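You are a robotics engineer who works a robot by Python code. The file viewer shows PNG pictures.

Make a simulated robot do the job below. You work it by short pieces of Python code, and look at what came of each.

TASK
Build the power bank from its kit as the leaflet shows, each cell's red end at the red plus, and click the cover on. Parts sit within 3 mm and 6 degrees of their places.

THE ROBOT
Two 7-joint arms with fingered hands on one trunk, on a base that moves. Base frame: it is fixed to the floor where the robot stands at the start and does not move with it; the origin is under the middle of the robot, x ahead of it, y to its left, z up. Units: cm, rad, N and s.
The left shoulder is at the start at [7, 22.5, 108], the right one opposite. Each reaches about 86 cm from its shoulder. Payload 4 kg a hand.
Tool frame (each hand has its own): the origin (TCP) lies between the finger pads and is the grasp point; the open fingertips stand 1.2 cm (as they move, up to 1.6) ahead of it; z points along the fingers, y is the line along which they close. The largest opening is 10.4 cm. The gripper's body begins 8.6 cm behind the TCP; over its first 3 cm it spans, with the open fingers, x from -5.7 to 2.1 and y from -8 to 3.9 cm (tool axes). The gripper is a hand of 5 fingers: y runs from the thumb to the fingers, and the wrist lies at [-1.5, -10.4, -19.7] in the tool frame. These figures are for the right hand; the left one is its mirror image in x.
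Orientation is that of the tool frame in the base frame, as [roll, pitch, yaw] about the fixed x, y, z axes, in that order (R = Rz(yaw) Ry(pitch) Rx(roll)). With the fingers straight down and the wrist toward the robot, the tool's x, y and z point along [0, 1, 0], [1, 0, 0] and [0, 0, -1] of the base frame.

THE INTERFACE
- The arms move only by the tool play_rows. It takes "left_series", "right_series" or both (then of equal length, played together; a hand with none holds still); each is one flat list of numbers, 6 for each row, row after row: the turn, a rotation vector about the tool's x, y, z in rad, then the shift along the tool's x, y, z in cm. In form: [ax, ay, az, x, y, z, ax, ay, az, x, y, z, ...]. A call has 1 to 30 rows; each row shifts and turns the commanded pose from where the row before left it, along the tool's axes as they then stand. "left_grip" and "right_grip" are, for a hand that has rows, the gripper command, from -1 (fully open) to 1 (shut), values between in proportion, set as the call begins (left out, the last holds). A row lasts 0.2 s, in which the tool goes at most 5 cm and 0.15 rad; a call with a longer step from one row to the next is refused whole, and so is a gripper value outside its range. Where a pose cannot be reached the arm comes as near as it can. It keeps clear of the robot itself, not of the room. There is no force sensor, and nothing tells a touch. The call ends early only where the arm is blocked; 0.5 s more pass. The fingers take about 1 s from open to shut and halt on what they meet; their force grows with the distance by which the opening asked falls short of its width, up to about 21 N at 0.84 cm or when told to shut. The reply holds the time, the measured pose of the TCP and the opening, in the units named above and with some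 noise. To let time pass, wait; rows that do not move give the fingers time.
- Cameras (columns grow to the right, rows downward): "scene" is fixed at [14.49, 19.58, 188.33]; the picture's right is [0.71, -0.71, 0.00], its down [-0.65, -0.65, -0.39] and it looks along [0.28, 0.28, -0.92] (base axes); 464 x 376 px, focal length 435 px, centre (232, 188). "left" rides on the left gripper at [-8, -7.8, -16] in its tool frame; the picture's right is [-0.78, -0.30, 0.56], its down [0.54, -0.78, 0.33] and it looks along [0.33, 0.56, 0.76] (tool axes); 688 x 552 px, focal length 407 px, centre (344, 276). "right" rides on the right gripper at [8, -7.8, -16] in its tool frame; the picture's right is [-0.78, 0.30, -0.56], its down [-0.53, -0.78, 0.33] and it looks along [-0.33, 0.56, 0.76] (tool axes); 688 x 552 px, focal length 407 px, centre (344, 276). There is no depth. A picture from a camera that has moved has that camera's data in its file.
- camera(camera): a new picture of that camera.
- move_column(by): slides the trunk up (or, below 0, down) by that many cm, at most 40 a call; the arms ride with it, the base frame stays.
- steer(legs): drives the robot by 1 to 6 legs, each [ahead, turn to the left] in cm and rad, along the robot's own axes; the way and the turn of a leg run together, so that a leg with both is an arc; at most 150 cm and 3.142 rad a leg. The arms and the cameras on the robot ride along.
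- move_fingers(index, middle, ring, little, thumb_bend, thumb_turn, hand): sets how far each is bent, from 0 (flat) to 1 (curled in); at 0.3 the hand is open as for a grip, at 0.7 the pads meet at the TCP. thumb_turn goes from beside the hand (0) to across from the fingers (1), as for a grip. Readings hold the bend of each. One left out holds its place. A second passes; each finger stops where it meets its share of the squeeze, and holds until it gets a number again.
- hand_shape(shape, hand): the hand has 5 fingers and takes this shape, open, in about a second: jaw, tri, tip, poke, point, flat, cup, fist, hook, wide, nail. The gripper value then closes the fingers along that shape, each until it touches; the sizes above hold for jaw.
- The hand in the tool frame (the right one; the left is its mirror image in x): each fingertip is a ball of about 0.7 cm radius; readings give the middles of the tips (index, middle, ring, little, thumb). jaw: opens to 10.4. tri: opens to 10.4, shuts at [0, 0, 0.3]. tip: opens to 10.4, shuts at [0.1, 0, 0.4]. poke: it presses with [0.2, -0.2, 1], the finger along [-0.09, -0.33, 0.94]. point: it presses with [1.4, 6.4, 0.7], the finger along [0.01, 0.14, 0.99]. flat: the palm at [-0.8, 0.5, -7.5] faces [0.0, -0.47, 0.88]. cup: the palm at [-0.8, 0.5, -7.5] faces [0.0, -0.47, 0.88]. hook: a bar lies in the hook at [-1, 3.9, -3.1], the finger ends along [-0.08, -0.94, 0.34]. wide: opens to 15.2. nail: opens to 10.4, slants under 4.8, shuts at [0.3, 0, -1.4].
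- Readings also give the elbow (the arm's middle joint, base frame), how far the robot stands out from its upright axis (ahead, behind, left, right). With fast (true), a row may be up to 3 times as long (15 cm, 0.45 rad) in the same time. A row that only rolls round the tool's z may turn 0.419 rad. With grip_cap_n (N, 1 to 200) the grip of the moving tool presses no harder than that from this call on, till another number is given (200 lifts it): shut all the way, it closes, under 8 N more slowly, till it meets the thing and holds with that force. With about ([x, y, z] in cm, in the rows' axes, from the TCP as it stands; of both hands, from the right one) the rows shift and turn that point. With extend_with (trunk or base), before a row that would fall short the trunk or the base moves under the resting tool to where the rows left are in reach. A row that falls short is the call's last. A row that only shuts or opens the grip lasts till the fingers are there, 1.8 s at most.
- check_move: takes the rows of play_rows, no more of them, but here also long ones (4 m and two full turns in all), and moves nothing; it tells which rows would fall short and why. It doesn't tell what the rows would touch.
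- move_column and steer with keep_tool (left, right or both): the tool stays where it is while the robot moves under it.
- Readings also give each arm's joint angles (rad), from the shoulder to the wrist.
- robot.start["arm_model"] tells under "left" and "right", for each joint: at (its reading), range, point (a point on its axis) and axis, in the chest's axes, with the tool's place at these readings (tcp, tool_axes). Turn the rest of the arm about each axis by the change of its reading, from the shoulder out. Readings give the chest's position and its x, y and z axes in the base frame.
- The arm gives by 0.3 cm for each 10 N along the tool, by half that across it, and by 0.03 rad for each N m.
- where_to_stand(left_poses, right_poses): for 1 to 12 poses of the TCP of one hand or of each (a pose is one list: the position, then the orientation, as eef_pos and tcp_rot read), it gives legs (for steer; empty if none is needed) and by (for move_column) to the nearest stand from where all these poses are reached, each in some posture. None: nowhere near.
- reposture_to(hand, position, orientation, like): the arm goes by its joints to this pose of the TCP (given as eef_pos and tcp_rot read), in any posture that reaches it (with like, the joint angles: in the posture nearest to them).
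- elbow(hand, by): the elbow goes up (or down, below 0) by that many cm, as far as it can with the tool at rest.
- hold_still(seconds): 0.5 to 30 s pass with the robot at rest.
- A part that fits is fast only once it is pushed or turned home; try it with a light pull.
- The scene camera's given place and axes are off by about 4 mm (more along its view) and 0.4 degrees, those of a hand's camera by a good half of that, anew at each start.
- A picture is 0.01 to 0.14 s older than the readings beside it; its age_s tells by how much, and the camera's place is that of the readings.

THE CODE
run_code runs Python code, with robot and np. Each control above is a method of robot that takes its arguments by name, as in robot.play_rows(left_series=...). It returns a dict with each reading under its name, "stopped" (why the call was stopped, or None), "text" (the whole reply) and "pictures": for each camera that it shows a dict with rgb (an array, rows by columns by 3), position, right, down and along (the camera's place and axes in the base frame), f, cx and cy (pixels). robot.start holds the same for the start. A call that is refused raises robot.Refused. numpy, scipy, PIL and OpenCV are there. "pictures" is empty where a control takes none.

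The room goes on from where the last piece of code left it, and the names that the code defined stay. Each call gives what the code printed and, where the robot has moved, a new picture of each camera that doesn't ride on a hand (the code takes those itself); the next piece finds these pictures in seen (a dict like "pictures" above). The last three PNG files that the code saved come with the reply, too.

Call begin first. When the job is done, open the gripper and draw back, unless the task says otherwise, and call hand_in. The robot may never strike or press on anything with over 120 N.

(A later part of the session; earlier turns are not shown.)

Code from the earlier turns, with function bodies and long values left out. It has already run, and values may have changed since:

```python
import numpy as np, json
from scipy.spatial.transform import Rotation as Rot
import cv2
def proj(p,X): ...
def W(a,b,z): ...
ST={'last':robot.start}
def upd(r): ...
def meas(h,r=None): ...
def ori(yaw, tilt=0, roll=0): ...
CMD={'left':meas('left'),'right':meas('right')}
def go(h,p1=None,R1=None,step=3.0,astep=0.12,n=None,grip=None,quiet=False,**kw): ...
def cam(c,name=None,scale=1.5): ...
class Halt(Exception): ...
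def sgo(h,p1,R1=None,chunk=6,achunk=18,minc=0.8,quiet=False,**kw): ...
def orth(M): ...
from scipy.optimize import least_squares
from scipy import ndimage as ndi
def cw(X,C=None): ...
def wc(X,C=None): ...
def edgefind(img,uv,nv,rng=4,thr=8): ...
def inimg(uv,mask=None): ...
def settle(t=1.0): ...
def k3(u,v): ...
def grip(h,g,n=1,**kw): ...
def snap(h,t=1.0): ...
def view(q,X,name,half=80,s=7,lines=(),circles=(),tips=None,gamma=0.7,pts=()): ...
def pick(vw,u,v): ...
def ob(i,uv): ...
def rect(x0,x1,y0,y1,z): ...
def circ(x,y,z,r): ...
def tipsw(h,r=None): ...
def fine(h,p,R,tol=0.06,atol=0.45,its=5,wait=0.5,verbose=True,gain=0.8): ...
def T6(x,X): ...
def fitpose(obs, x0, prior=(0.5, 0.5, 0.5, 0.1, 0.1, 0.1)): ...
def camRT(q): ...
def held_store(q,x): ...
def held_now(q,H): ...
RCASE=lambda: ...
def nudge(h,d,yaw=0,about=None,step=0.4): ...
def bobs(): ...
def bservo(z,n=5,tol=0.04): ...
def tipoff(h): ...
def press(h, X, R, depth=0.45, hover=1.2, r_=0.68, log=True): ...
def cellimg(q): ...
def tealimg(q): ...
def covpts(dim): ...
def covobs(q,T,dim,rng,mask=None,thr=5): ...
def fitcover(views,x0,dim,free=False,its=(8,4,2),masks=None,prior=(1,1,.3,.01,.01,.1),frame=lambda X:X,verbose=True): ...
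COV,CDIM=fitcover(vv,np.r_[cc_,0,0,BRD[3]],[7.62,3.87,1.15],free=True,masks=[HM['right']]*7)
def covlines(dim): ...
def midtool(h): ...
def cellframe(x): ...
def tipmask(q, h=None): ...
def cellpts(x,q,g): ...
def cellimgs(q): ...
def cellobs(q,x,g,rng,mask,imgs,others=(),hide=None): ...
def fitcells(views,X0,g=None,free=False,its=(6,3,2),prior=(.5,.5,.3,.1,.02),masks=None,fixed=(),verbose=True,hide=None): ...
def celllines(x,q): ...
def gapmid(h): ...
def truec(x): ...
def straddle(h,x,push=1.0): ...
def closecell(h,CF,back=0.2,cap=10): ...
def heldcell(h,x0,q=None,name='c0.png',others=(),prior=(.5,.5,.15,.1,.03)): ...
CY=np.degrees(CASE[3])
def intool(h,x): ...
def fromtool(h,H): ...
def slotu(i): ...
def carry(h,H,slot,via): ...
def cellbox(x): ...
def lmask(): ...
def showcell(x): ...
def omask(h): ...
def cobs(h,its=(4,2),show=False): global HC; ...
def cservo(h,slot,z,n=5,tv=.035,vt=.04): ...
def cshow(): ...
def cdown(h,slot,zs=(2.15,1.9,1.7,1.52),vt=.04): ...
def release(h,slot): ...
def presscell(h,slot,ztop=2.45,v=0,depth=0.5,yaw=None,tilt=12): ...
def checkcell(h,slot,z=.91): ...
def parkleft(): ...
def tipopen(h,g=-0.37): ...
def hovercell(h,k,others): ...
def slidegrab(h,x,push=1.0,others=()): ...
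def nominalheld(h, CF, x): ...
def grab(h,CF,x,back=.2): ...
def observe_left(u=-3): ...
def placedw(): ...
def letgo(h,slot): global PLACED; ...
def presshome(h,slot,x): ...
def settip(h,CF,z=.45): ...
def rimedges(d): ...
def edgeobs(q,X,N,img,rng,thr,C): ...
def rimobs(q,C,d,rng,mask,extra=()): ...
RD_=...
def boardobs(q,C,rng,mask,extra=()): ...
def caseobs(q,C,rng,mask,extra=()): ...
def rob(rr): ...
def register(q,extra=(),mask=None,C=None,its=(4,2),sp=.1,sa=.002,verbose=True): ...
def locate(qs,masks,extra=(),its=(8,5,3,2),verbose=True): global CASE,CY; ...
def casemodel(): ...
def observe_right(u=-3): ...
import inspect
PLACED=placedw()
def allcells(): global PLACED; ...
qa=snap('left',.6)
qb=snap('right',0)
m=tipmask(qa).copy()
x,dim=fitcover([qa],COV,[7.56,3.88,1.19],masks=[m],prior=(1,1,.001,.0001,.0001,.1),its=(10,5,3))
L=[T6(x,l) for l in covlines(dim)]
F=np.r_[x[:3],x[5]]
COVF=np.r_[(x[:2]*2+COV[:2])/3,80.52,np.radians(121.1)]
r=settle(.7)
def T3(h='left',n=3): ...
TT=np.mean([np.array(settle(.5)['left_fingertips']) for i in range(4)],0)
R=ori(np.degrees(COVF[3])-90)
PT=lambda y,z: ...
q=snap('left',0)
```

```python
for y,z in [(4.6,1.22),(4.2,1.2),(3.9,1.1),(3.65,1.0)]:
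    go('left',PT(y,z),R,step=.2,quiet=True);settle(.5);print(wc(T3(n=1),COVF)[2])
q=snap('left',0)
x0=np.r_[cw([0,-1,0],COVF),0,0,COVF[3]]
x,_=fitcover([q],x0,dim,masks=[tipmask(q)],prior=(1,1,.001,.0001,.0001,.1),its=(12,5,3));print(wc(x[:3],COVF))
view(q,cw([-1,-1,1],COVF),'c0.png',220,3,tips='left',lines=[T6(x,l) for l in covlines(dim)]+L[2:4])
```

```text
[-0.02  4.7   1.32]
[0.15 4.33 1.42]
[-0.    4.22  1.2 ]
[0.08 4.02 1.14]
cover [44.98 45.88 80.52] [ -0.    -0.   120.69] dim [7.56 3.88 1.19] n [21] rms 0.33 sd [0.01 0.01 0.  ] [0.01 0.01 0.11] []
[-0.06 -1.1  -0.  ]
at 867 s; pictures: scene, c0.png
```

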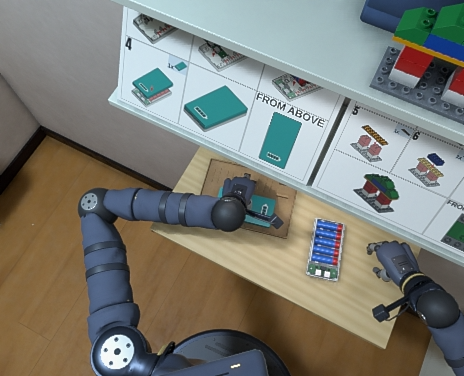

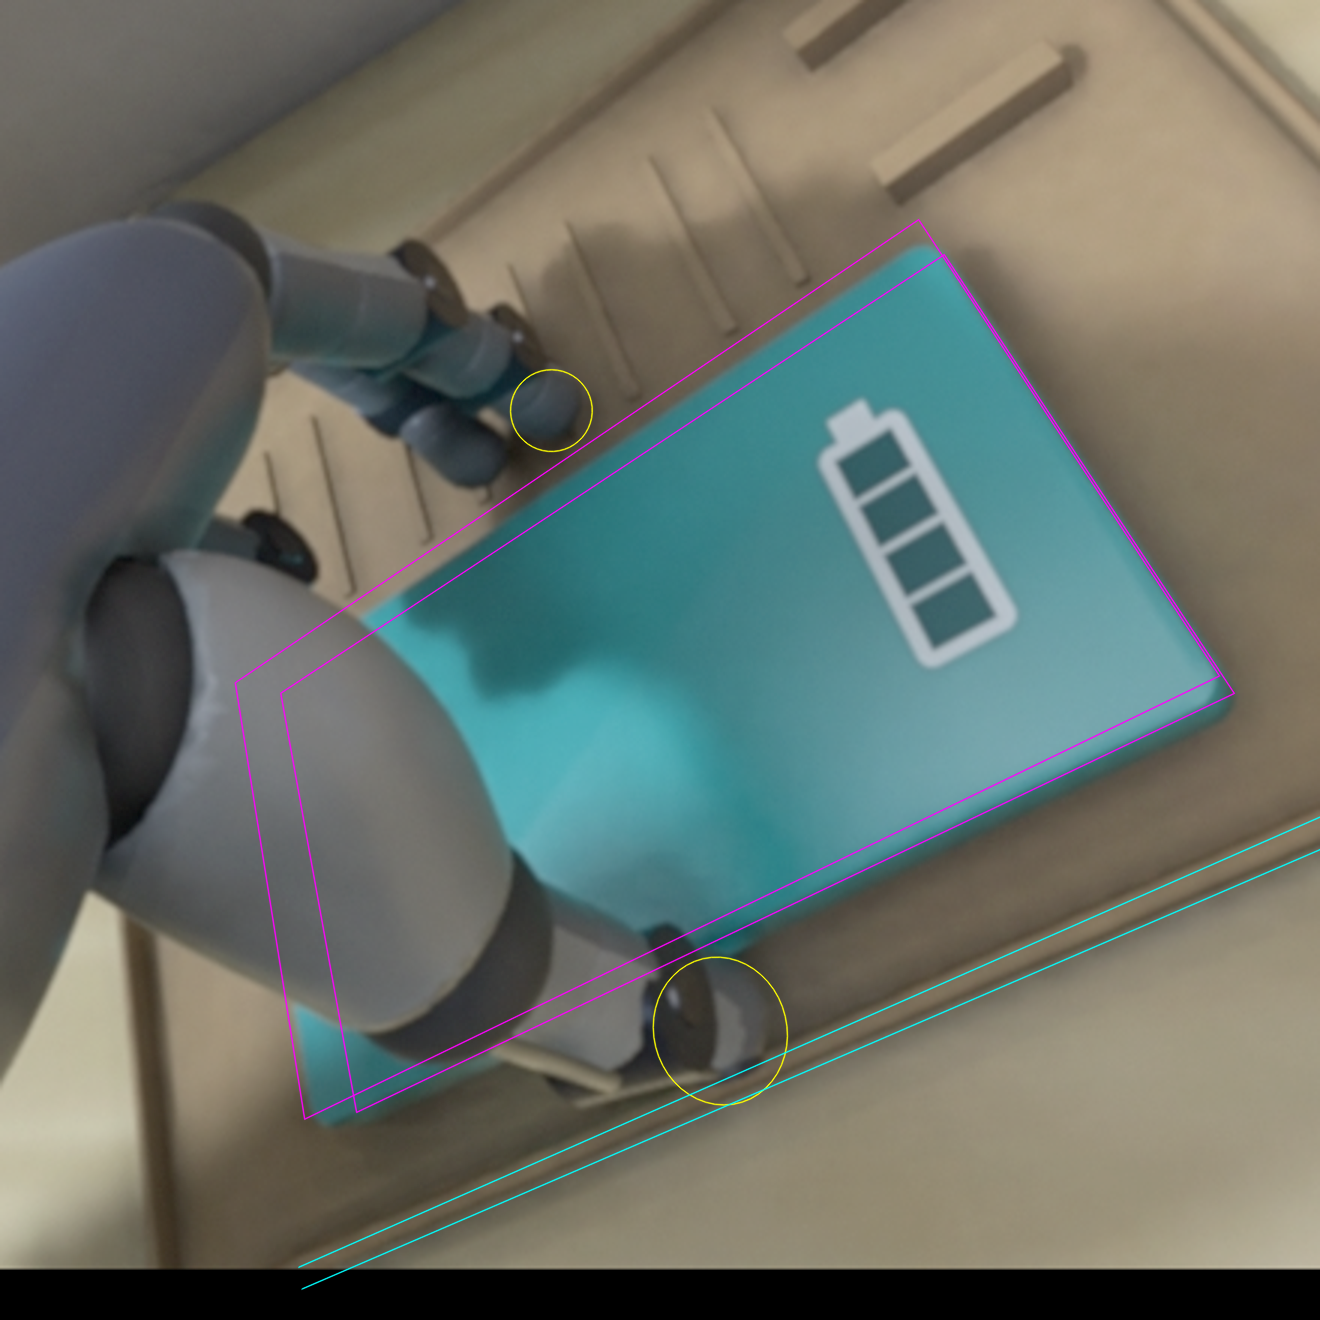

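```python
def fitcover(views,x0,dim,free=False,its=(8,4,2),masks=None,prior=(1,1,.3,.01,.01,.1),frame=lambda X:X,verbose=True):
    x=np.array(x0,float);x0=x.copy();dim=np.array(dim,float)
    for rng in its:
        obs=[covobs(q,lambda X:frame(T6(x,X)),dim,rng,None if masks is None else masks[j]) for j,q in enumerate(views)]
        sc=max(1,rng/2)
        def res(z):
            P_=frame(T6(z[:6],covpts(z[6:] if free else dim)[0]));out=[]
            for q,(idx,e,nv) in zip(views,obs):
                rr=((proj(q,P_[idx])-e)*nv).sum(1)/.7/sc;out.append(sc*np.sign(rr)*np.sqrt(np.log1p(rr**2)))
            return np.concatenate(out+[(z[:6]-x0)/prior])
        s=least_squares(res,np.r_[x,dim if free else []],max_nfev=40,x_scale=np.r_[np.minimum(prior,[.1,.1,.1,.01,.01,.01]),[.1]*3 if free else []]);x=s.x[:6]
        if free: dim=s.x[6:]
    sd=np.sqrt(np.diag(np.linalg.inv(s.jac.T@s.jac)))
    ST['covobs']=obs
    if verbose: print('cover',x[:3],np.degrees(x[3:]),'dim',dim,'n',[len(o[0]) for o in obs],'rms',np.sqrt(np.mean(s.fun**2)).round(2),'sd',sd[:3],np.degrees(sd[3:6]),sd[6:])
    return x,dim
x,_=fitcover([q],x0,dim,masks=[tipmask(q)],prior=(1,1,.001,.0001,.0001,.1),its=(12,5,3));print(wc(x[:3],COVF))
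for y,z in [(3.45,.85),(3.35,.75)]:
    go('left',PT(y,z),R,step=.2,quiet=True);settle(.5);print(wc(T3(n=1),COVF))
q=snap('left',0)
x,_=fitcover([q],x,dim,masks=[tipmask(q)],prior=(1,1,.001,.0001,.0001,.1),its=(12,5,3));print(wc(x[:3],COVF))
view(q,cw([-1,-1,1],COVF),'c0.png',220,3,tips='left',lines=[T6(x,l) for l in covlines(dim)]+L[2:4])
```

```text
cover [44.76 45.74 80.52] [  0.     0.   120.98] dim [7.56 3.88 1.19] n [33] rms 0.57 sd [0.01 0.01 0.  ] [0.01 0.01 0.15] []
[-0.06 -0.85 -0.  ]
[[-0.77 -6.43  0.8 ]
 [ 0.93 -6.38  0.87]
 [ 0.08  3.71  0.89]]
[[-0.77 -6.57  0.76]
 [ 0.93 -6.53  0.83]
 [ 0.09  3.56  0.85]]
cover [45.04 45.86 80.52] [  0.     0.   120.86] dim [7.56 3.88 1.19] n [31] rms 0.48 sd [0.01 0.01 0.  ] [0.01 0.01 0.15] []
[-0.11 -1.14 -0.  ]
at 869 s; pictures: scene, c0.png
```

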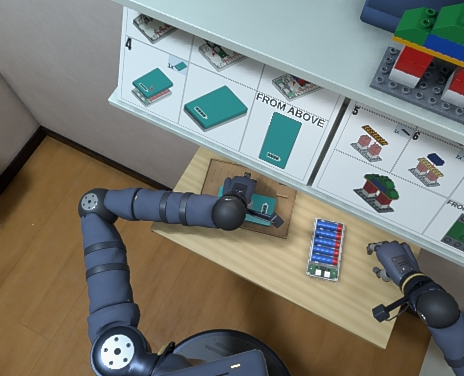

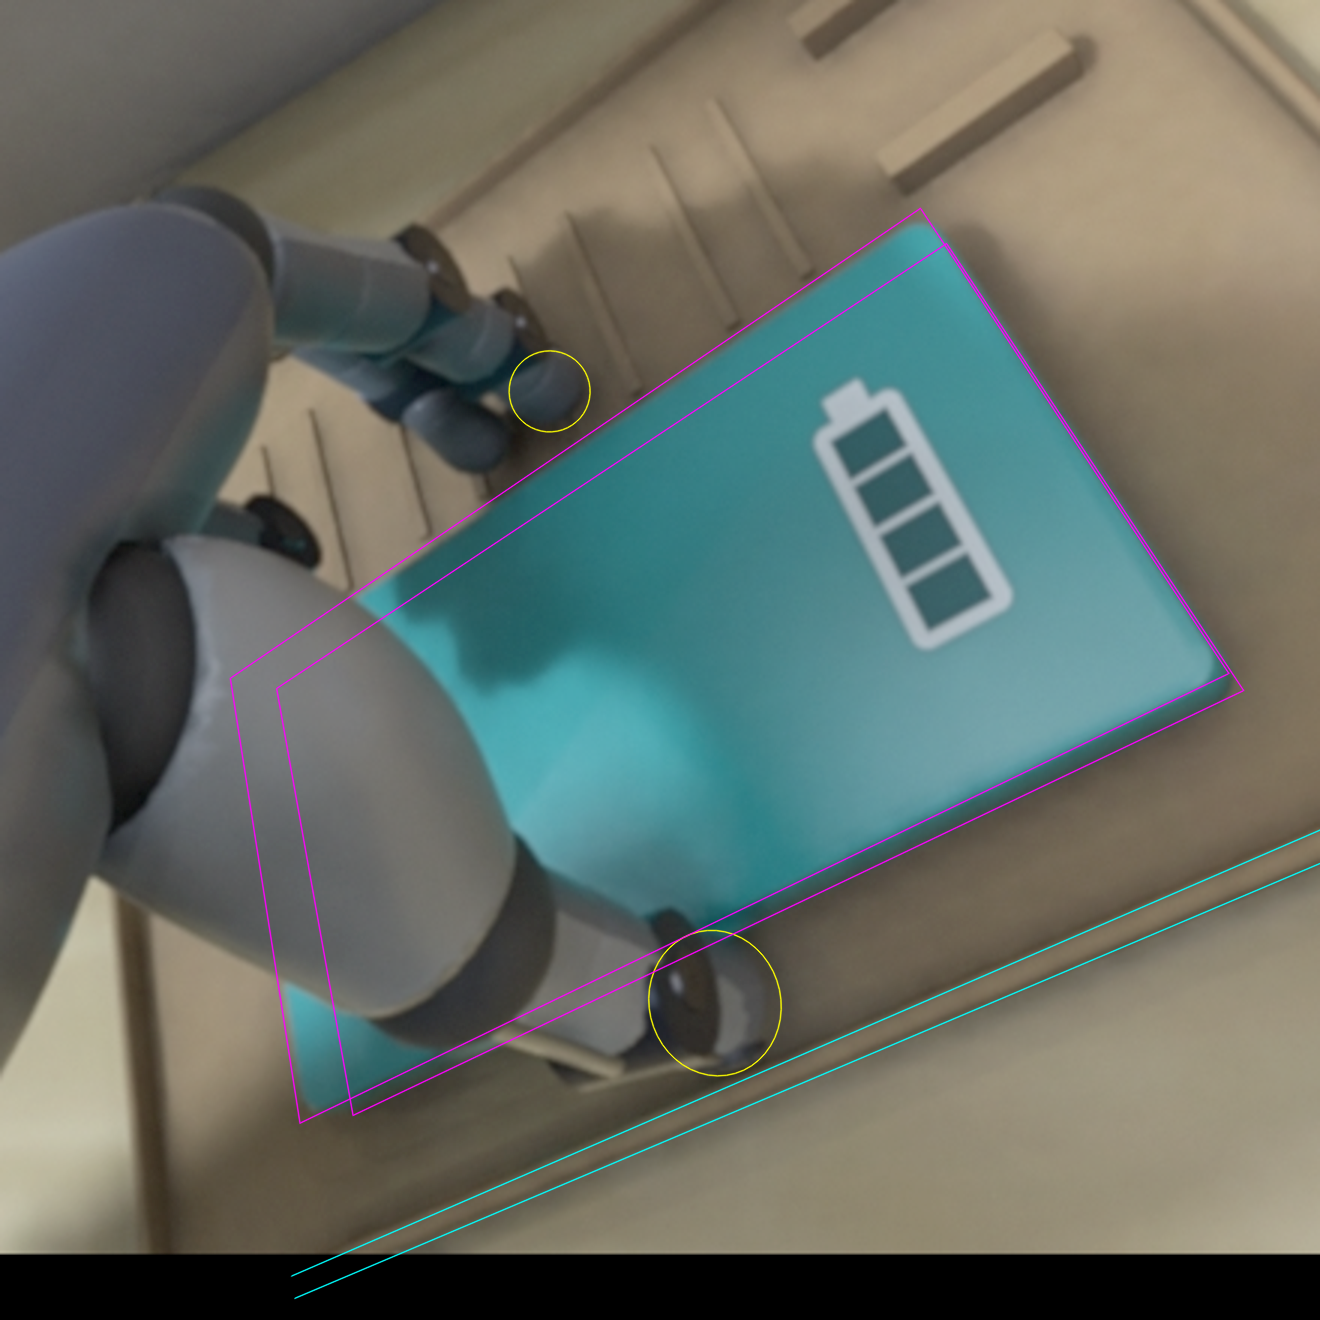

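```python
go('left',cw([-.15,3.62,.76],COVF)-R@TT[4],R,step=.2,quiet=True);settle(.5);print(wc(T3(n=1),COVF))
grip('left',1,grip_cap_n=10);r=settle(1.0);print('w',r['left_width'],wc(T3(n=1),COVF),np.array(r['left_fingertips']))
q=snap('left',0)
x,_=fitcover([q],x,dim,masks=[tipmask(q)],prior=(1,1,.001,.0001,.0001,.1),its=(12,5,3));print(wc(x[:3],COVF))
def covintool(x,h='left'):
    p,R_=meas(h);return (R_.T@(x[:3]-p),R_.T@Rot.from_rotvec(x[3:]).as_matrix())
def covfromtool(H,h='left'):
    p,R_=meas(h);return np.r_[p+R_@H[0],Rot.from_matrix(R_@H[1]).as_rotvec()]
HV=covintool(x);print(HV)
view(q,cw([-1,-1,1],COVF),'c0.png',220,3,tips='left',lines=[T6(x,l) for l in covlines(dim)]);q_g=q
go('left',CMD['left'][0]+[0,0,.7],step=.25,quiet=True);r=settle(.6);print('w',r['left_width'])
q=snap('left',0);view(q,proj(q_g,cw([-1,-1,1],COVF)),'c1.png',220,3,tips='left',lines=[T6(covfromtool(HV),l) for l in covlines(dim)]);q_l=q
r=settle(3);print('w',r['left_width'])
q=snap('left',0);view(q,proj(q_g,cw([-1,-1,1],COVF)),'c2.png',220,3,tips='left',lines=[T6(covfromtool(HV),l) for l in covlines(dim)])
```

```text
[[-1.05 -6.35  0.73]
 [ 0.65 -6.31  0.8 ]
 [-0.19  3.78  0.82]]
w 7.32 [[-1.19 -5.65  0.71]
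 [ 0.63 -5.62  0.76]
 [-0.22  3.21  0.86]] [[-0.99  4.32  0.42]
 [ 0.83  4.29  0.37]
 [ 2.49 -0.49 -6.52]
 [ 3.66 -0.7  -7.06]
 [-0.02 -4.54  0.27]]
cover [45.31 46.02 80.52] [  0.     0.   120.65] dim [7.56 3.88 1.19] n [19] rms 0.33 sd [0.01 0.01 0.  ] [0.01 0.01 0.13] []
[-0.11 -1.46 -0.  ]
(array([0.09, 0.12, 1.13]), array([[ 1.  ,  0.01,  0.  ],
       [ 0.01, -1.  ,  0.  ],
       [ 0.  , -0.  , -1.  ]]))
w 7.32
w 7.32
at 877 s; pictures: scene, c0.png, c1.png, c2.png
```

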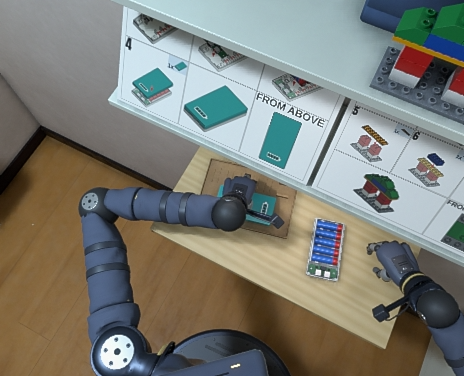

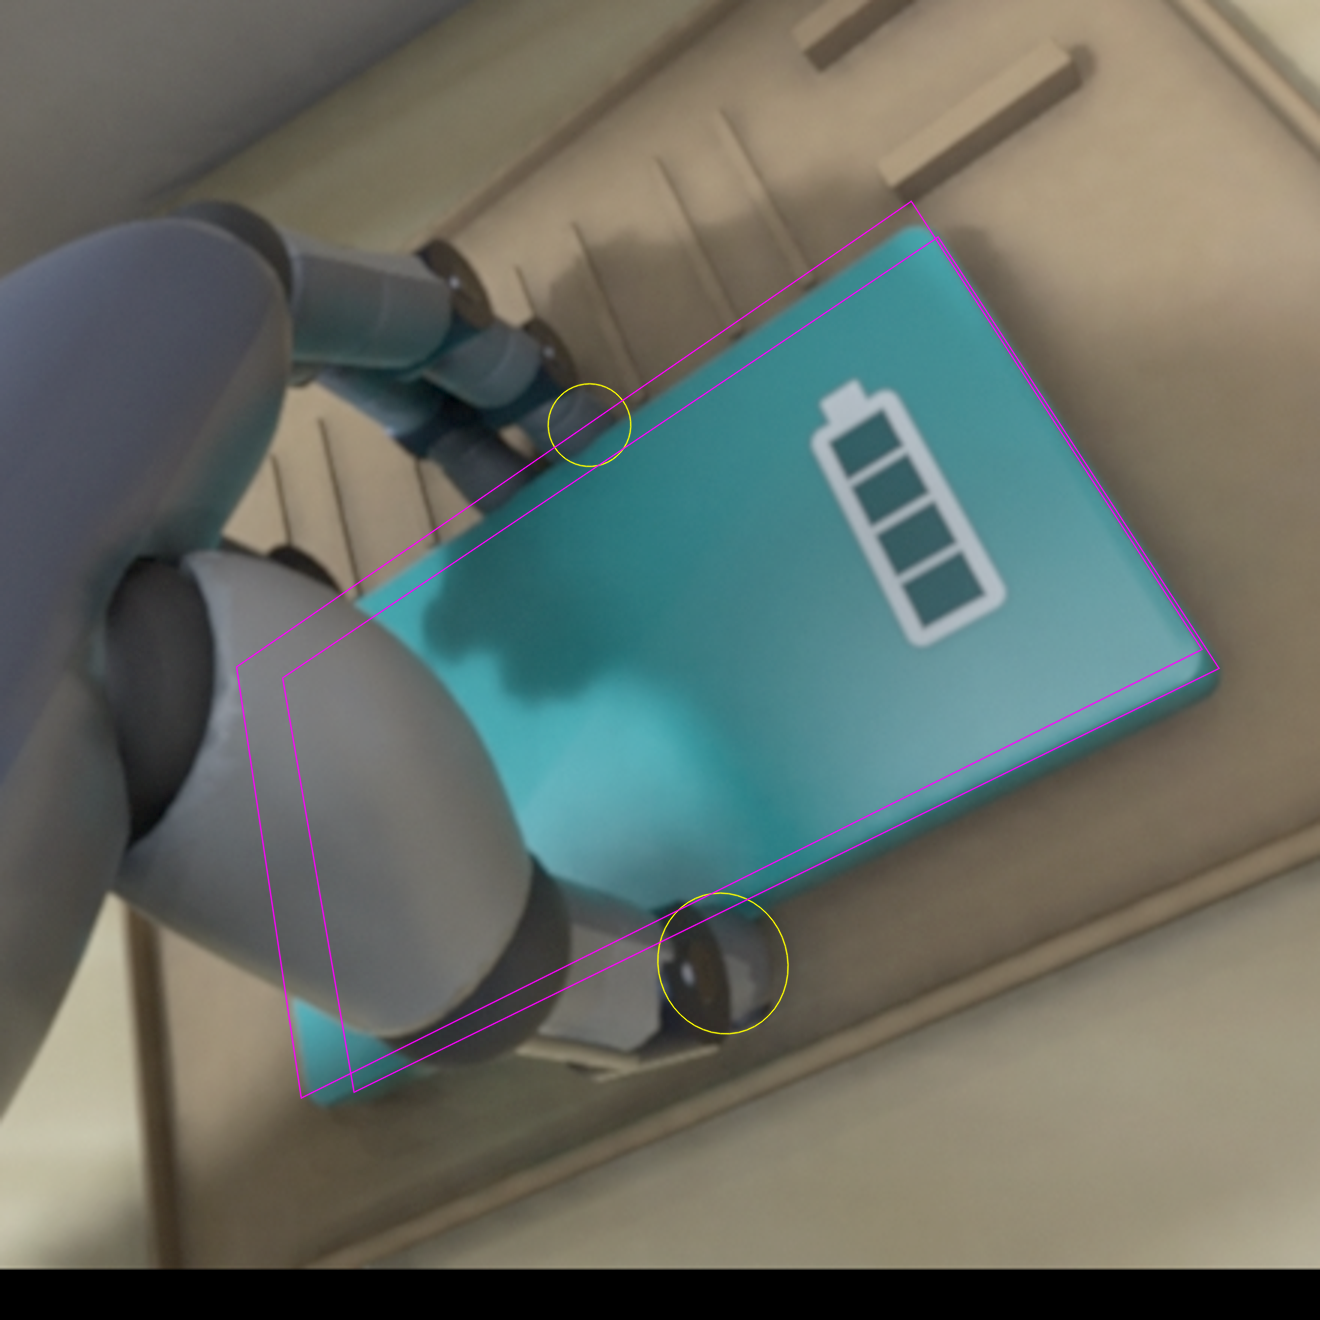

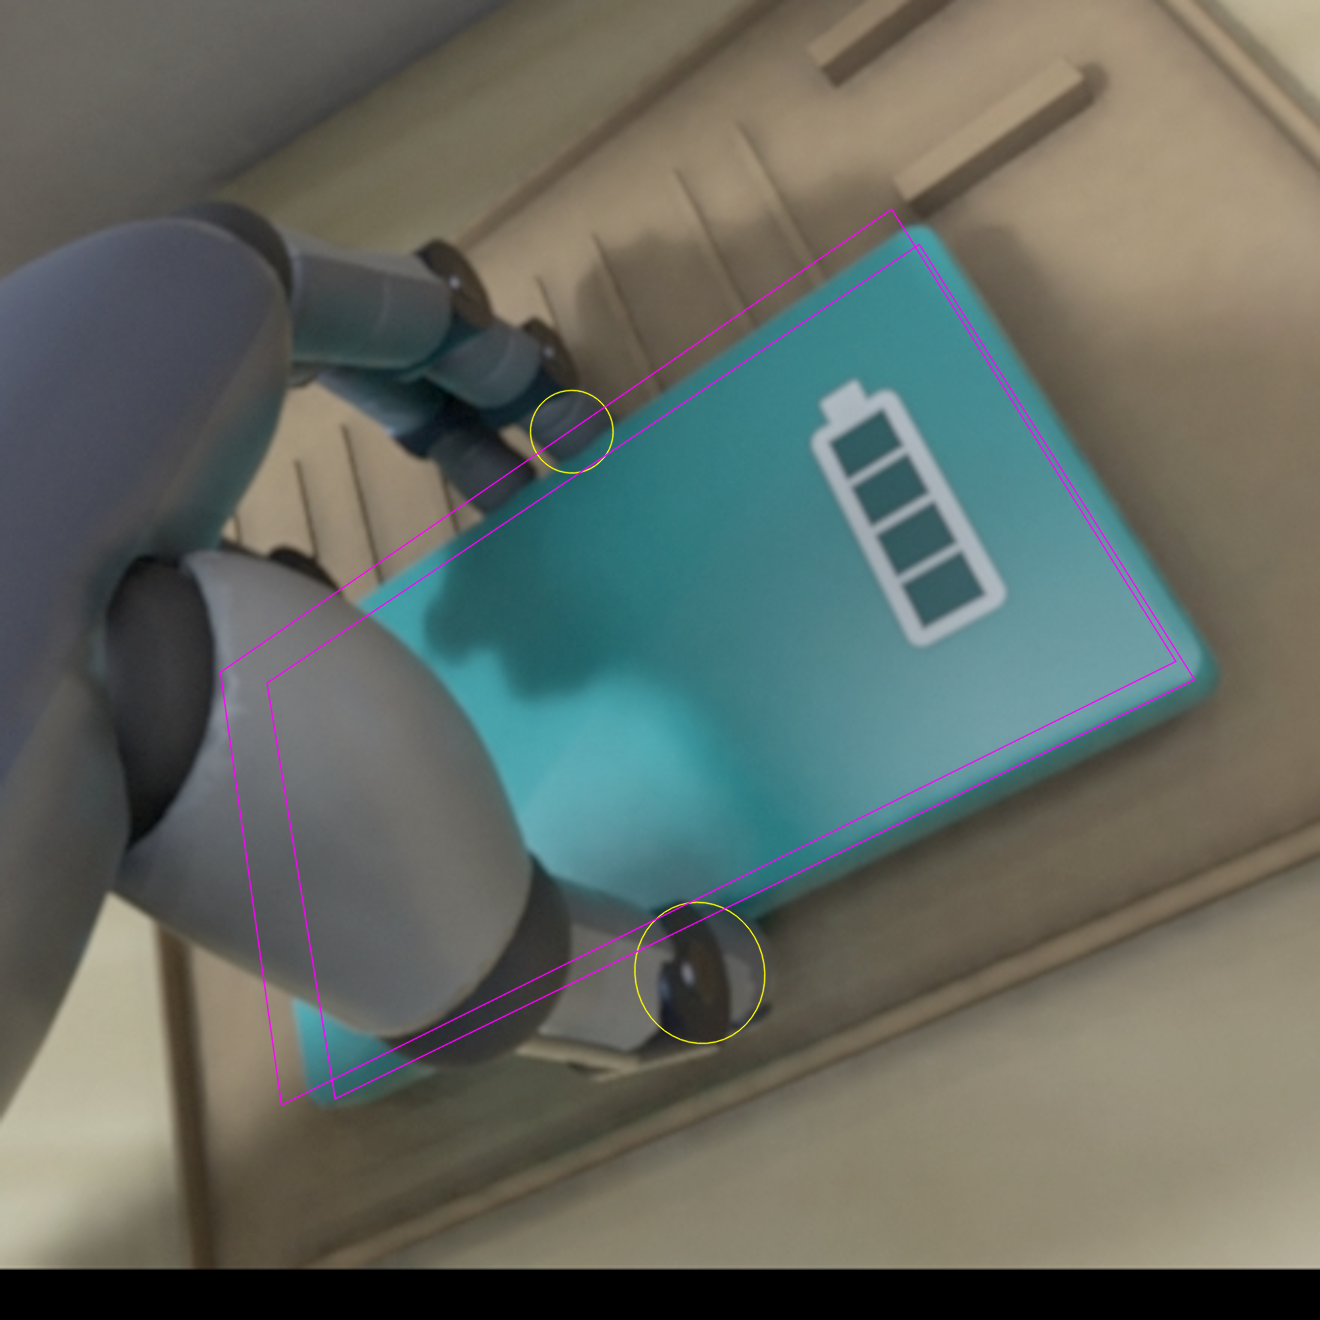

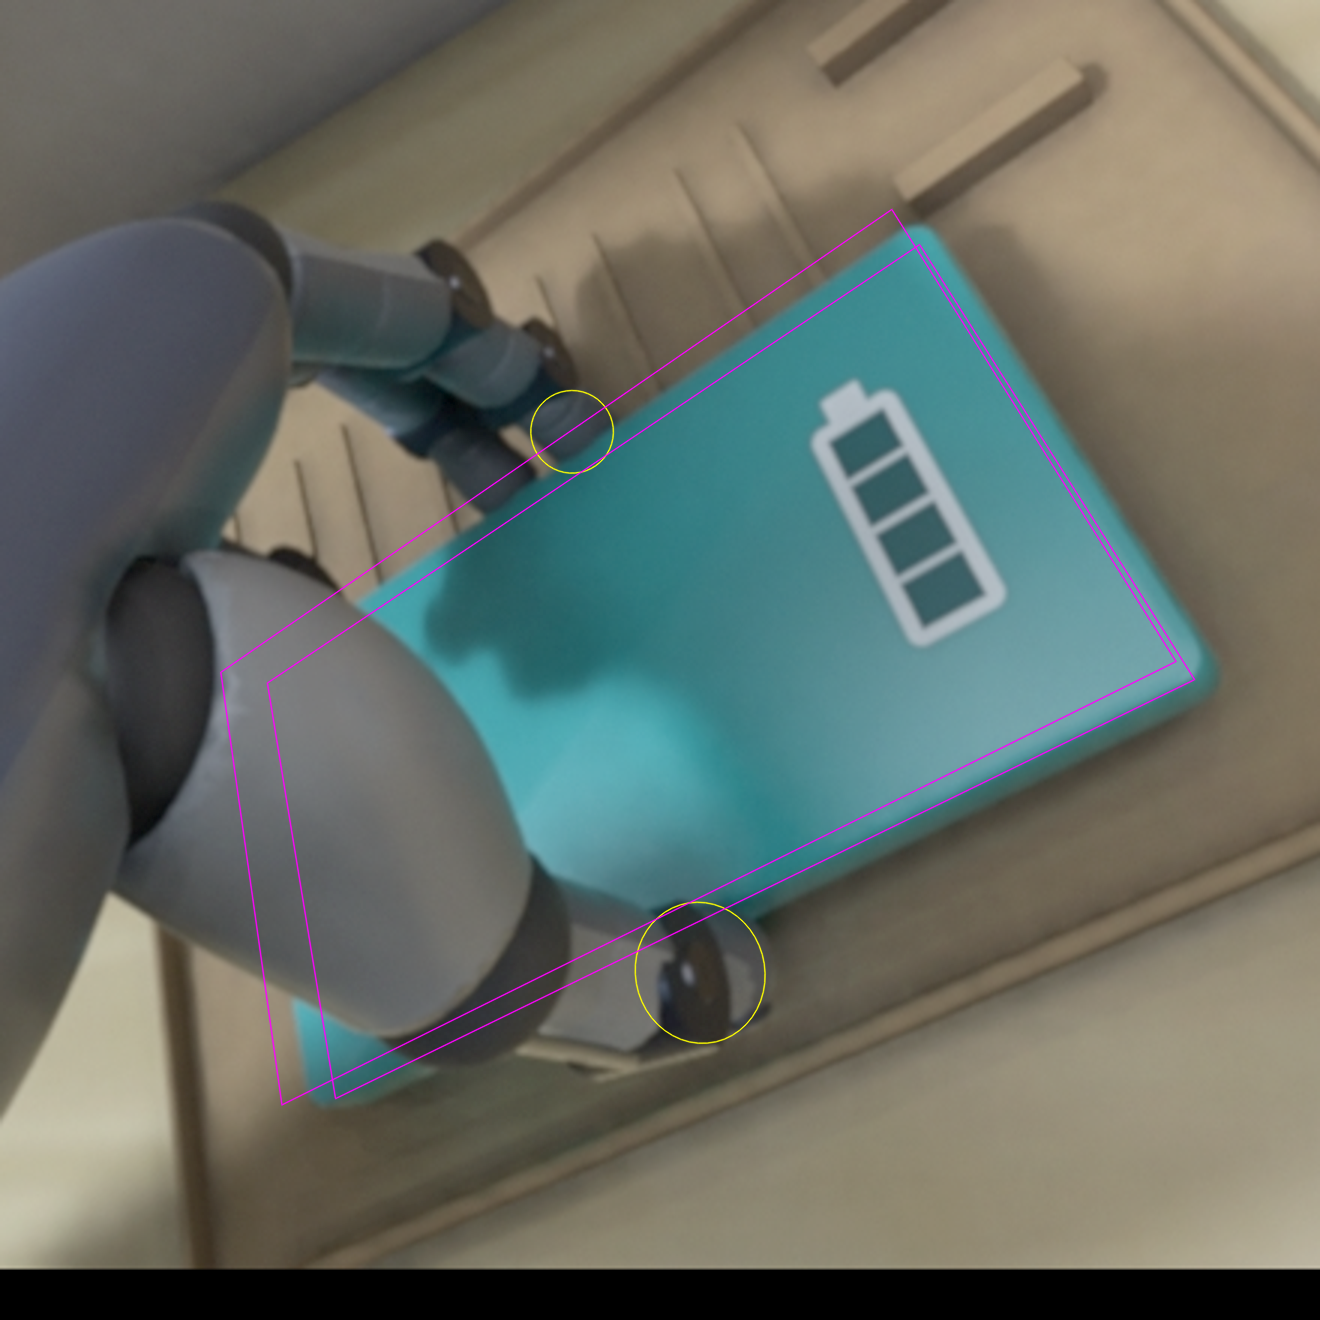

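```python
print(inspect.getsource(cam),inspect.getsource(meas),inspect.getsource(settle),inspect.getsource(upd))
for qq in (qa,q_g,q_l,q):
    p,R_=qq['tool'];print(R_.T@(qq['position']-p),R_.T@qq['along'],R_.T@qq['right'],'|',wc(p,COVF),wc(qq['position'],COVF),np.degrees(Rot.from_matrix(R_@R.T).as_rotvec()))
print(wc(CMD['left'][0],COVF))
```

```text
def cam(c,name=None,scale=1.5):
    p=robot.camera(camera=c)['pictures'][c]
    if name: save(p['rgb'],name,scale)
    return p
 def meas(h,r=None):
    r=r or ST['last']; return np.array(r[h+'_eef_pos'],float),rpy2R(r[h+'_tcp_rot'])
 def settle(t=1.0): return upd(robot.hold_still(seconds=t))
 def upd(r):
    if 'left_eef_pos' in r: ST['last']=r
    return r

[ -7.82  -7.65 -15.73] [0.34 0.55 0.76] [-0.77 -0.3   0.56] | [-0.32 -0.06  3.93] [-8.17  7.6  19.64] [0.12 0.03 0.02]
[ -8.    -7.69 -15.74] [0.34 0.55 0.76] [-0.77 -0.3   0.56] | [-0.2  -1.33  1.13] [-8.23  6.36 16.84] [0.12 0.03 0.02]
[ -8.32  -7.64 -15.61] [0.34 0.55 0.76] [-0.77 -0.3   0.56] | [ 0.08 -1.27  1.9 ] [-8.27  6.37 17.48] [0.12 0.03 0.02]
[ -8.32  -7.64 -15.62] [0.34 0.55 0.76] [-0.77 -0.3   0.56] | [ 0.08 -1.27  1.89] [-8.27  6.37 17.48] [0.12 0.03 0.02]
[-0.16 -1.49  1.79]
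at 877 s; pictures: none, as the robot has not moved
```

```python
def edgefirst(img,uv,nv,rng=4,thr=4,frac=.3):
    ts=np.arange(-rng-1,rng+1.01,.5)
    tv=np.c_[-nv[:,1],nv[:,0]];prof=0
    for k in (-1.4,-.7,0,.7,1.4):
        P_=uv[:,None,:]+nv[:,None,:]*ts[None,:,None]+k*tv[:,None,:]
        prof=prof+ndi.map_coordinates(img,[P_[...,1]-.5,P_[...,0]-.5],order=1,mode='nearest')/5
    g=ndi.gaussian_filter1d(prof[:,2:]-prof[:,:-2],1,axis=1);tt_=ts[1:-1]
    pk=(g[:,1:-1]>=g[:,:-2])&(g[:,1:-1]>=g[:,2:])&(g[:,1:-1]>np.maximum(thr,frac*g.max(1))[:,None])
    j=pk.argmax(1)+1;i=np.arange(len(uv));ok=pk.any(1)
    a,b,c=g[i,j-1],g[i,j],g[i,j+1];den=a-2*b+c
    off=np.where(den<0,.5*(a-c)/np.where(den<0,den,-1),0)
    return uv+nv*(tt_[j]+off*.5)[:,None],ok
def tealimg(q):
    f=q['rgb'].astype(float);return np.clip(100*((f[...,1]+f[...,2])/2-f[...,0])/(f.mean(2)+30),-12,200)
def covobs(q,T,dim,rng,mask=None,thr=4):
    P_,D=covpts(dim);uv=proj(q,T(P_));hx,hy,hz=dim
    corners=np.array([[sx*(hx-i),sy*(hy-i),z] for sx in (1,-1) for sy in (1,-1) for z,i in ((0,0),(hz-.06,.06))])
    hull=cv2.convexHull(proj(q,T(corners)).astype(np.float32))
    dist=np.array([cv2.pointPolygonTest(hull,(float(a),float(b)),True) for a,b in uv])
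    t=proj(q,T(P_+D*.05))-uv;nv=np.c_[t[:,1],-t[:,0]];nv/=np.linalg.norm(nv,axis=1)[:,None]
    nv*=np.sign(((proj(q,T(np.array([0,0,hz/2])))-uv)*nv).sum(1))[:,None]
    e,ok=edgefirst(tealimg(q),uv,nv,rng,thr);ok&=(dist<.3)&inimg(uv,mask)
    return np.where(ok)[0],e[ok],nv[ok]
# mask of the left hand in the tri grip
def trimask():
    m=np.zeros((552,688),np.uint8);o=proj(q_g,cw([-1,-1,1],COVF)).round()-220
    poly=np.array([[0,330],[170,190],[260,195],[460,230],[590,330],[645,420],[560,510],[480,545],[400,660],[540,840],[690,880],[800,930],[790,1040],[600,1100],[430,1080],[280,1010],[100,900],[0,1130]])/3+o
    poly=np.r_[poly,[[0,551],[0,poly[0,1]+40]]]
    cv2.fillPoly(m,[poly.round().astype(np.int32)],1);return m.astype(bool)
TM=trimask()
x0=np.r_[cw([-.1,-1.2,0],COVF),0,0,COVF[3]]
x,_=fitcover([q_g],x0,dim,masks=[TM],prior=(1,1,.001,.0001,.0001,.1),its=(8,5,3));print(wc(x[:3],COVF))
def camR(q): return orth(np.array([q['right'],q['down'],q['along']]).T)
def incam(x,q): Rc=camR(q);return (Rc.T@(x[:3]-q['position']),Rc.T@Rot.from_rotvec(x[3:]).as_matrix())
def fromcam(H,q): Rc=camR(q);return np.r_[q['position']+Rc@H[0],Rot.from_matrix(Rc@H[1]).as_rotvec()]
HK=incam(x,q_g)
view(q_g,cw([-1,-1,1],COVF),'c2.png',220,3,lines=[T6(x,l) for l in covlines(dim)],pts=[])
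w0=ST['last']['left_width']
def ck():
    w=ST['last']['left_width']
    if abs(w-w0)>.3: raise Halt(f'width {w}')
p,R_=CMD['left'];go('left',[p[0],p[1],84.4],step=.6,quiet=True);ck()
sgo('left',W(57,24,84.4),ori(8),chunk=5,step=1.2,astep=.07,minc=.3,quiet=True);ck()
sgo('left',cw([-1.56,10.5,4.05]),ori(-25),chunk=5,step=1.2,astep=.07,minc=.3);ck()
qa=snap('left',.6);qb=snap('right',0);x=fromcam(HK,qa)
L_=[T6(x,l) for l in covlines(dim)]
view(qa,(344,276),'c0.png',276,2,lines=L_);view(qb,(344,276),'c1.png',276,2,lines=L_)
```

```text
cover [45.11 45.88 80.52] [  0.     0.   120.69] dim [7.56 3.88 1.19] n [27] rms 0.22 sd [0.01 0.01 0.  ] [0.01 0.01 0.12] []
[-0.13 -1.21 -0.  ]
left t 883.4 stop None pos [45.58 32.19 84.35] abz [53.18 16.9  84.35] rpy [-179.91   -0.11   64.97] w 7.35 elbow [39.37 53.69 94.26] err [-0.24 -0.09 -0.05] [ 0.14  0.03 -0.03]
   clear [ 5.3  23.92  7.73] q [ 1.46  0.58 -1.19  2.06  1.25 -1.38  0.63]
at 884 s; pictures: scene, c2.png, c0.png, c1.png
```

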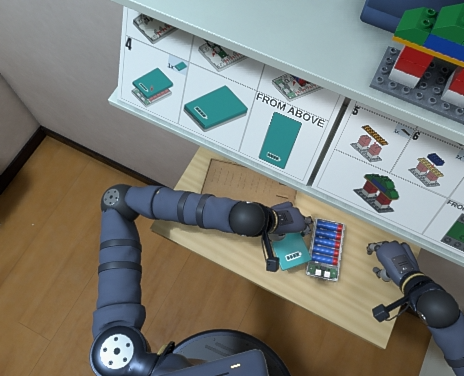

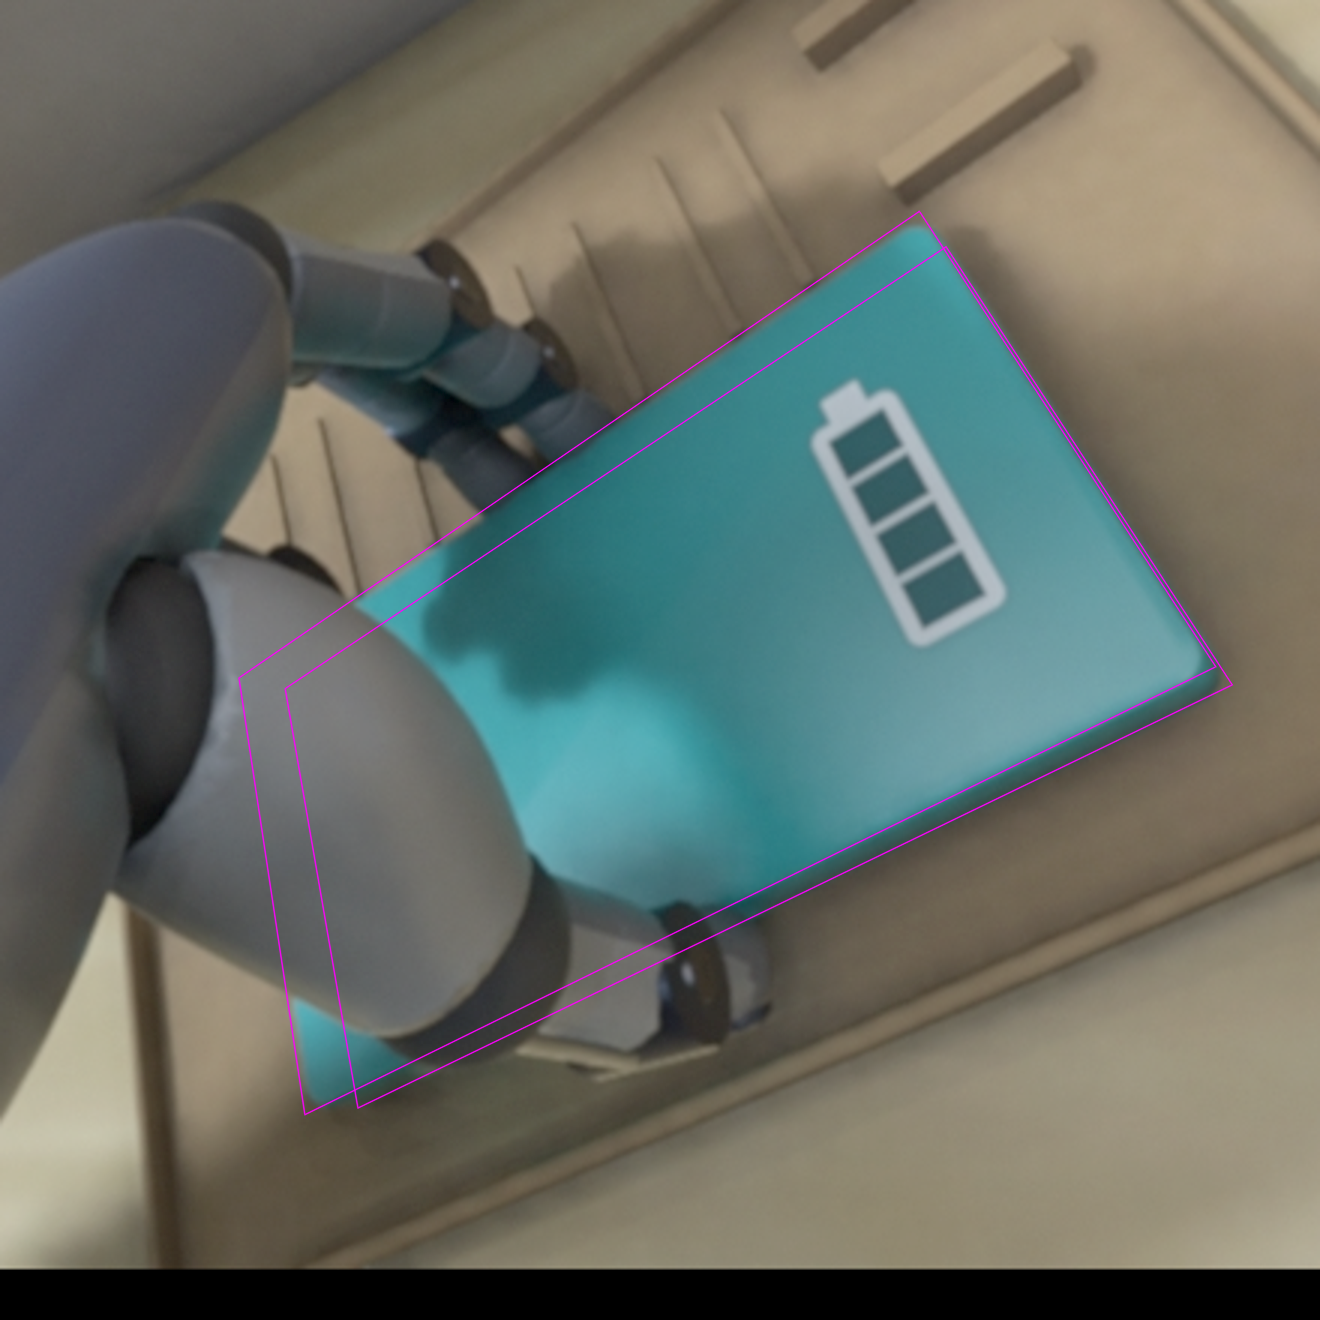

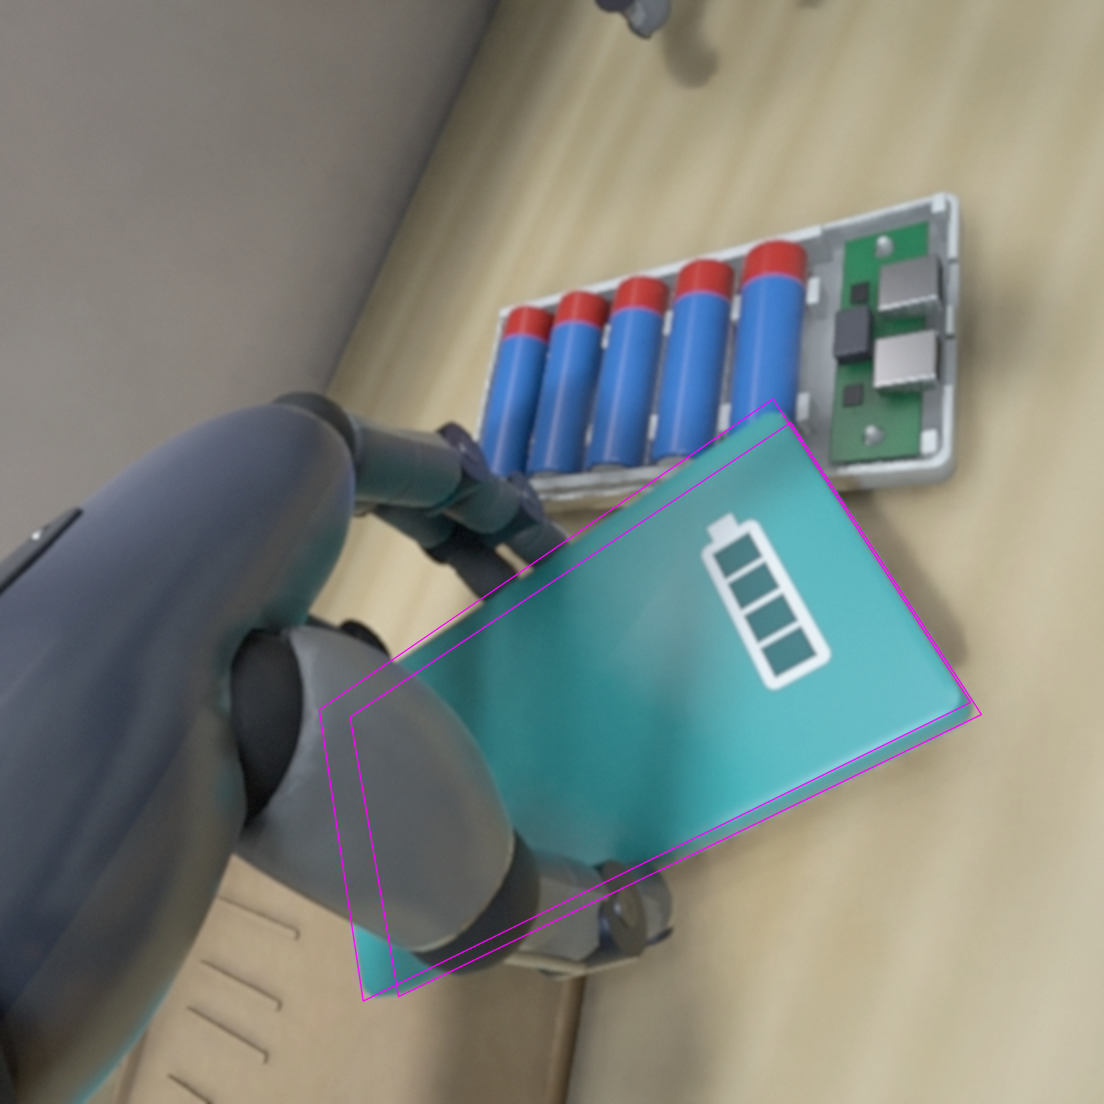

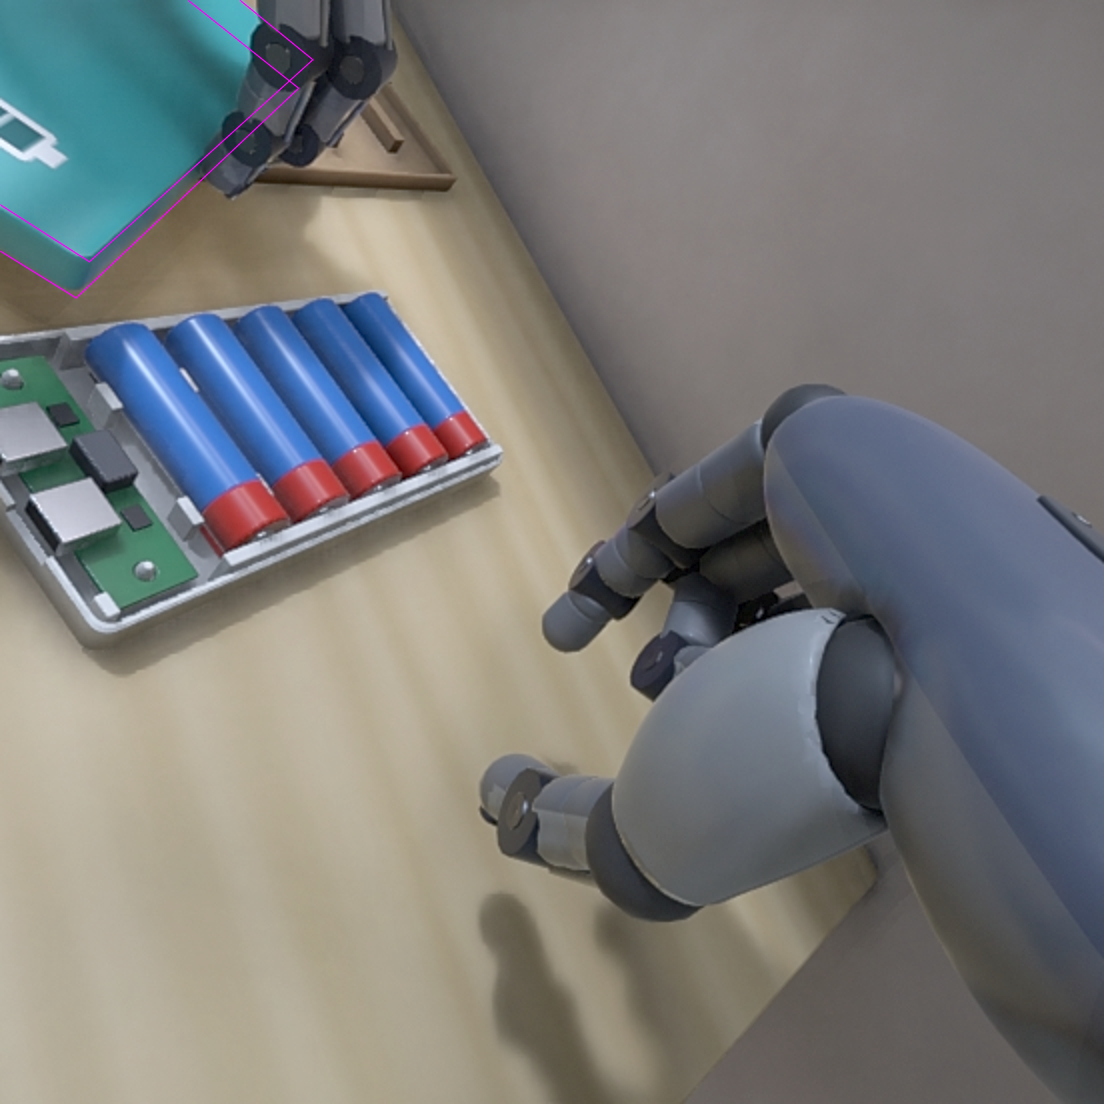

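```python
sgo('left',cw([-1.56,5,4.05]),ori(CY-90),chunk=5,step=1.2,astep=.07,minc=.3);ck()
def tocase(x):
    return np.r_[wc(x[:3]),Rot.from_matrix(RCASE().T@Rot.from_rotvec(x[3:]).as_matrix()).as_rotvec()]
def toworld(c):
    return np.r_[cw(c[:3]),Rot.from_matrix(RCASE()@Rot.from_rotvec(c[3:]).as_matrix()).as_rotvec()]
def covbox(c,m=.1): return (c[:3]-[7.6+m,3.9+m,m],c[:3]+[7.6+m,3.9+m,1.2+m])
def fingboxes(c): return [(c[:3]+[-2,-6,0],c[:3]+[2,-3.8,12]),(c[:3]+[-1.3,3.8,0],c[:3]+[1.3,6.5,12]),(c[:3]+[-2,-6,5],c[:3]+[6,6,15])]
def boxmask(q,boxes):
    m=np.zeros((552,688),np.uint8)
    for a,b in boxes:
        P_=cw(np.array([[x,y,z] for x in (a[0],b[0]) for y in (a[1],b[1]) for z in (a[2],b[2])]))
        cv2.fillConvexPoly(m,cv2.convexHull(proj(q,P_).round().astype(np.int32)),1)
    return m.astype(bool)
qa=snap('left',.6);qb=snap('right',0);c=tocase(fromcam(HK,qa));print(c)
ex=[cellbox(x) for x in PLACED]+[covbox(c)]
ms=[TM,omask('right')|boxmask(qb,fingboxes(c))]
locate([qa,qb],ms,ex);PLACED=placedw()
qa=register(qa,ex,mask=ms[0]);qb=register(qb,ex,mask=ms[1]);c=tocase(fromcam(HK,qa));print(c)
c1,_=fitcover([qa,qb],c,dim,masks=ms,frame=cw,prior=(.3,.3,.3,.02,.02,.02),its=(5,3,2))
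c2,d2=fitcover([qa,qb],c,dim,free=True,masks=ms,frame=cw,prior=(.3,.3,.3,.02,.02,.02),its=(5,3,2))
L_=[cw(T6(c2,l)) for l in covlines(d2)]+[(cw(l),(0,255,255)) for l in (rect(-9.17,6.05,-3.91,3.91,.92),)]
view(qa,cw([-3,3,2]),'c0.png',220,3,lines=L_);view(qb,cw([-2,1,2]),'c1.png',170,4,lines=L_)
```

```text
left t 887.0 stop None pos [48.61 27.51 84.39] abz [54.65 11.52 84.39] rpy [-179.79    0.     32.54] w 7.27 elbow [42.06 48.72 92.79] err [-0.16 -0.14 -0.01] [0.17 0.11 0.02]
   clear [ 2.33 16.99  5.91] q [ 1.42  0.41 -1.15  1.76  1.54 -1.31 -0.07]
[-1.93  5.04  2.81  0.    0.   -0.01]
case moved [-0.14 -0.06] -0.05 n [(0, 8, 10), (0, 28, 14)] rms 0.66 total [ 0.65 -0.16] 0.74
reg left (0, 8, 10) rms 0.87 shift px [ 1.12 -0.97] x [-0.06  0.05 -0.04] [-0.45 -0.49  0.06]
reg right (0, 28, 14) rms 0.54 shift px [0.06 0.44] x [ 0.05  0.01 -0.15] [ 0.49  0.4  -0.12]
[-1.72  5.15  2.86  0.    0.   -0.01]
cover [-1.7   5.14  2.89] [ 0.63  0.4  -0.64] dim [7.56 3.88 1.19] n [25, 14] rms 0.59 sd [0.01 0.01 0.02] [0.27 0.27 0.12] []
cover [-1.78  5.16  2.81] [ 0.3   0.34 -0.55] dim [7.47 3.83 1.32] n [25, 14] rms 0.37 sd [0.03 0.01 0.07] [0.44 0.27 0.13] [0.03 0.03 0.1 ]
at 888 s; pictures: scene, c0.png, c1.png
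```

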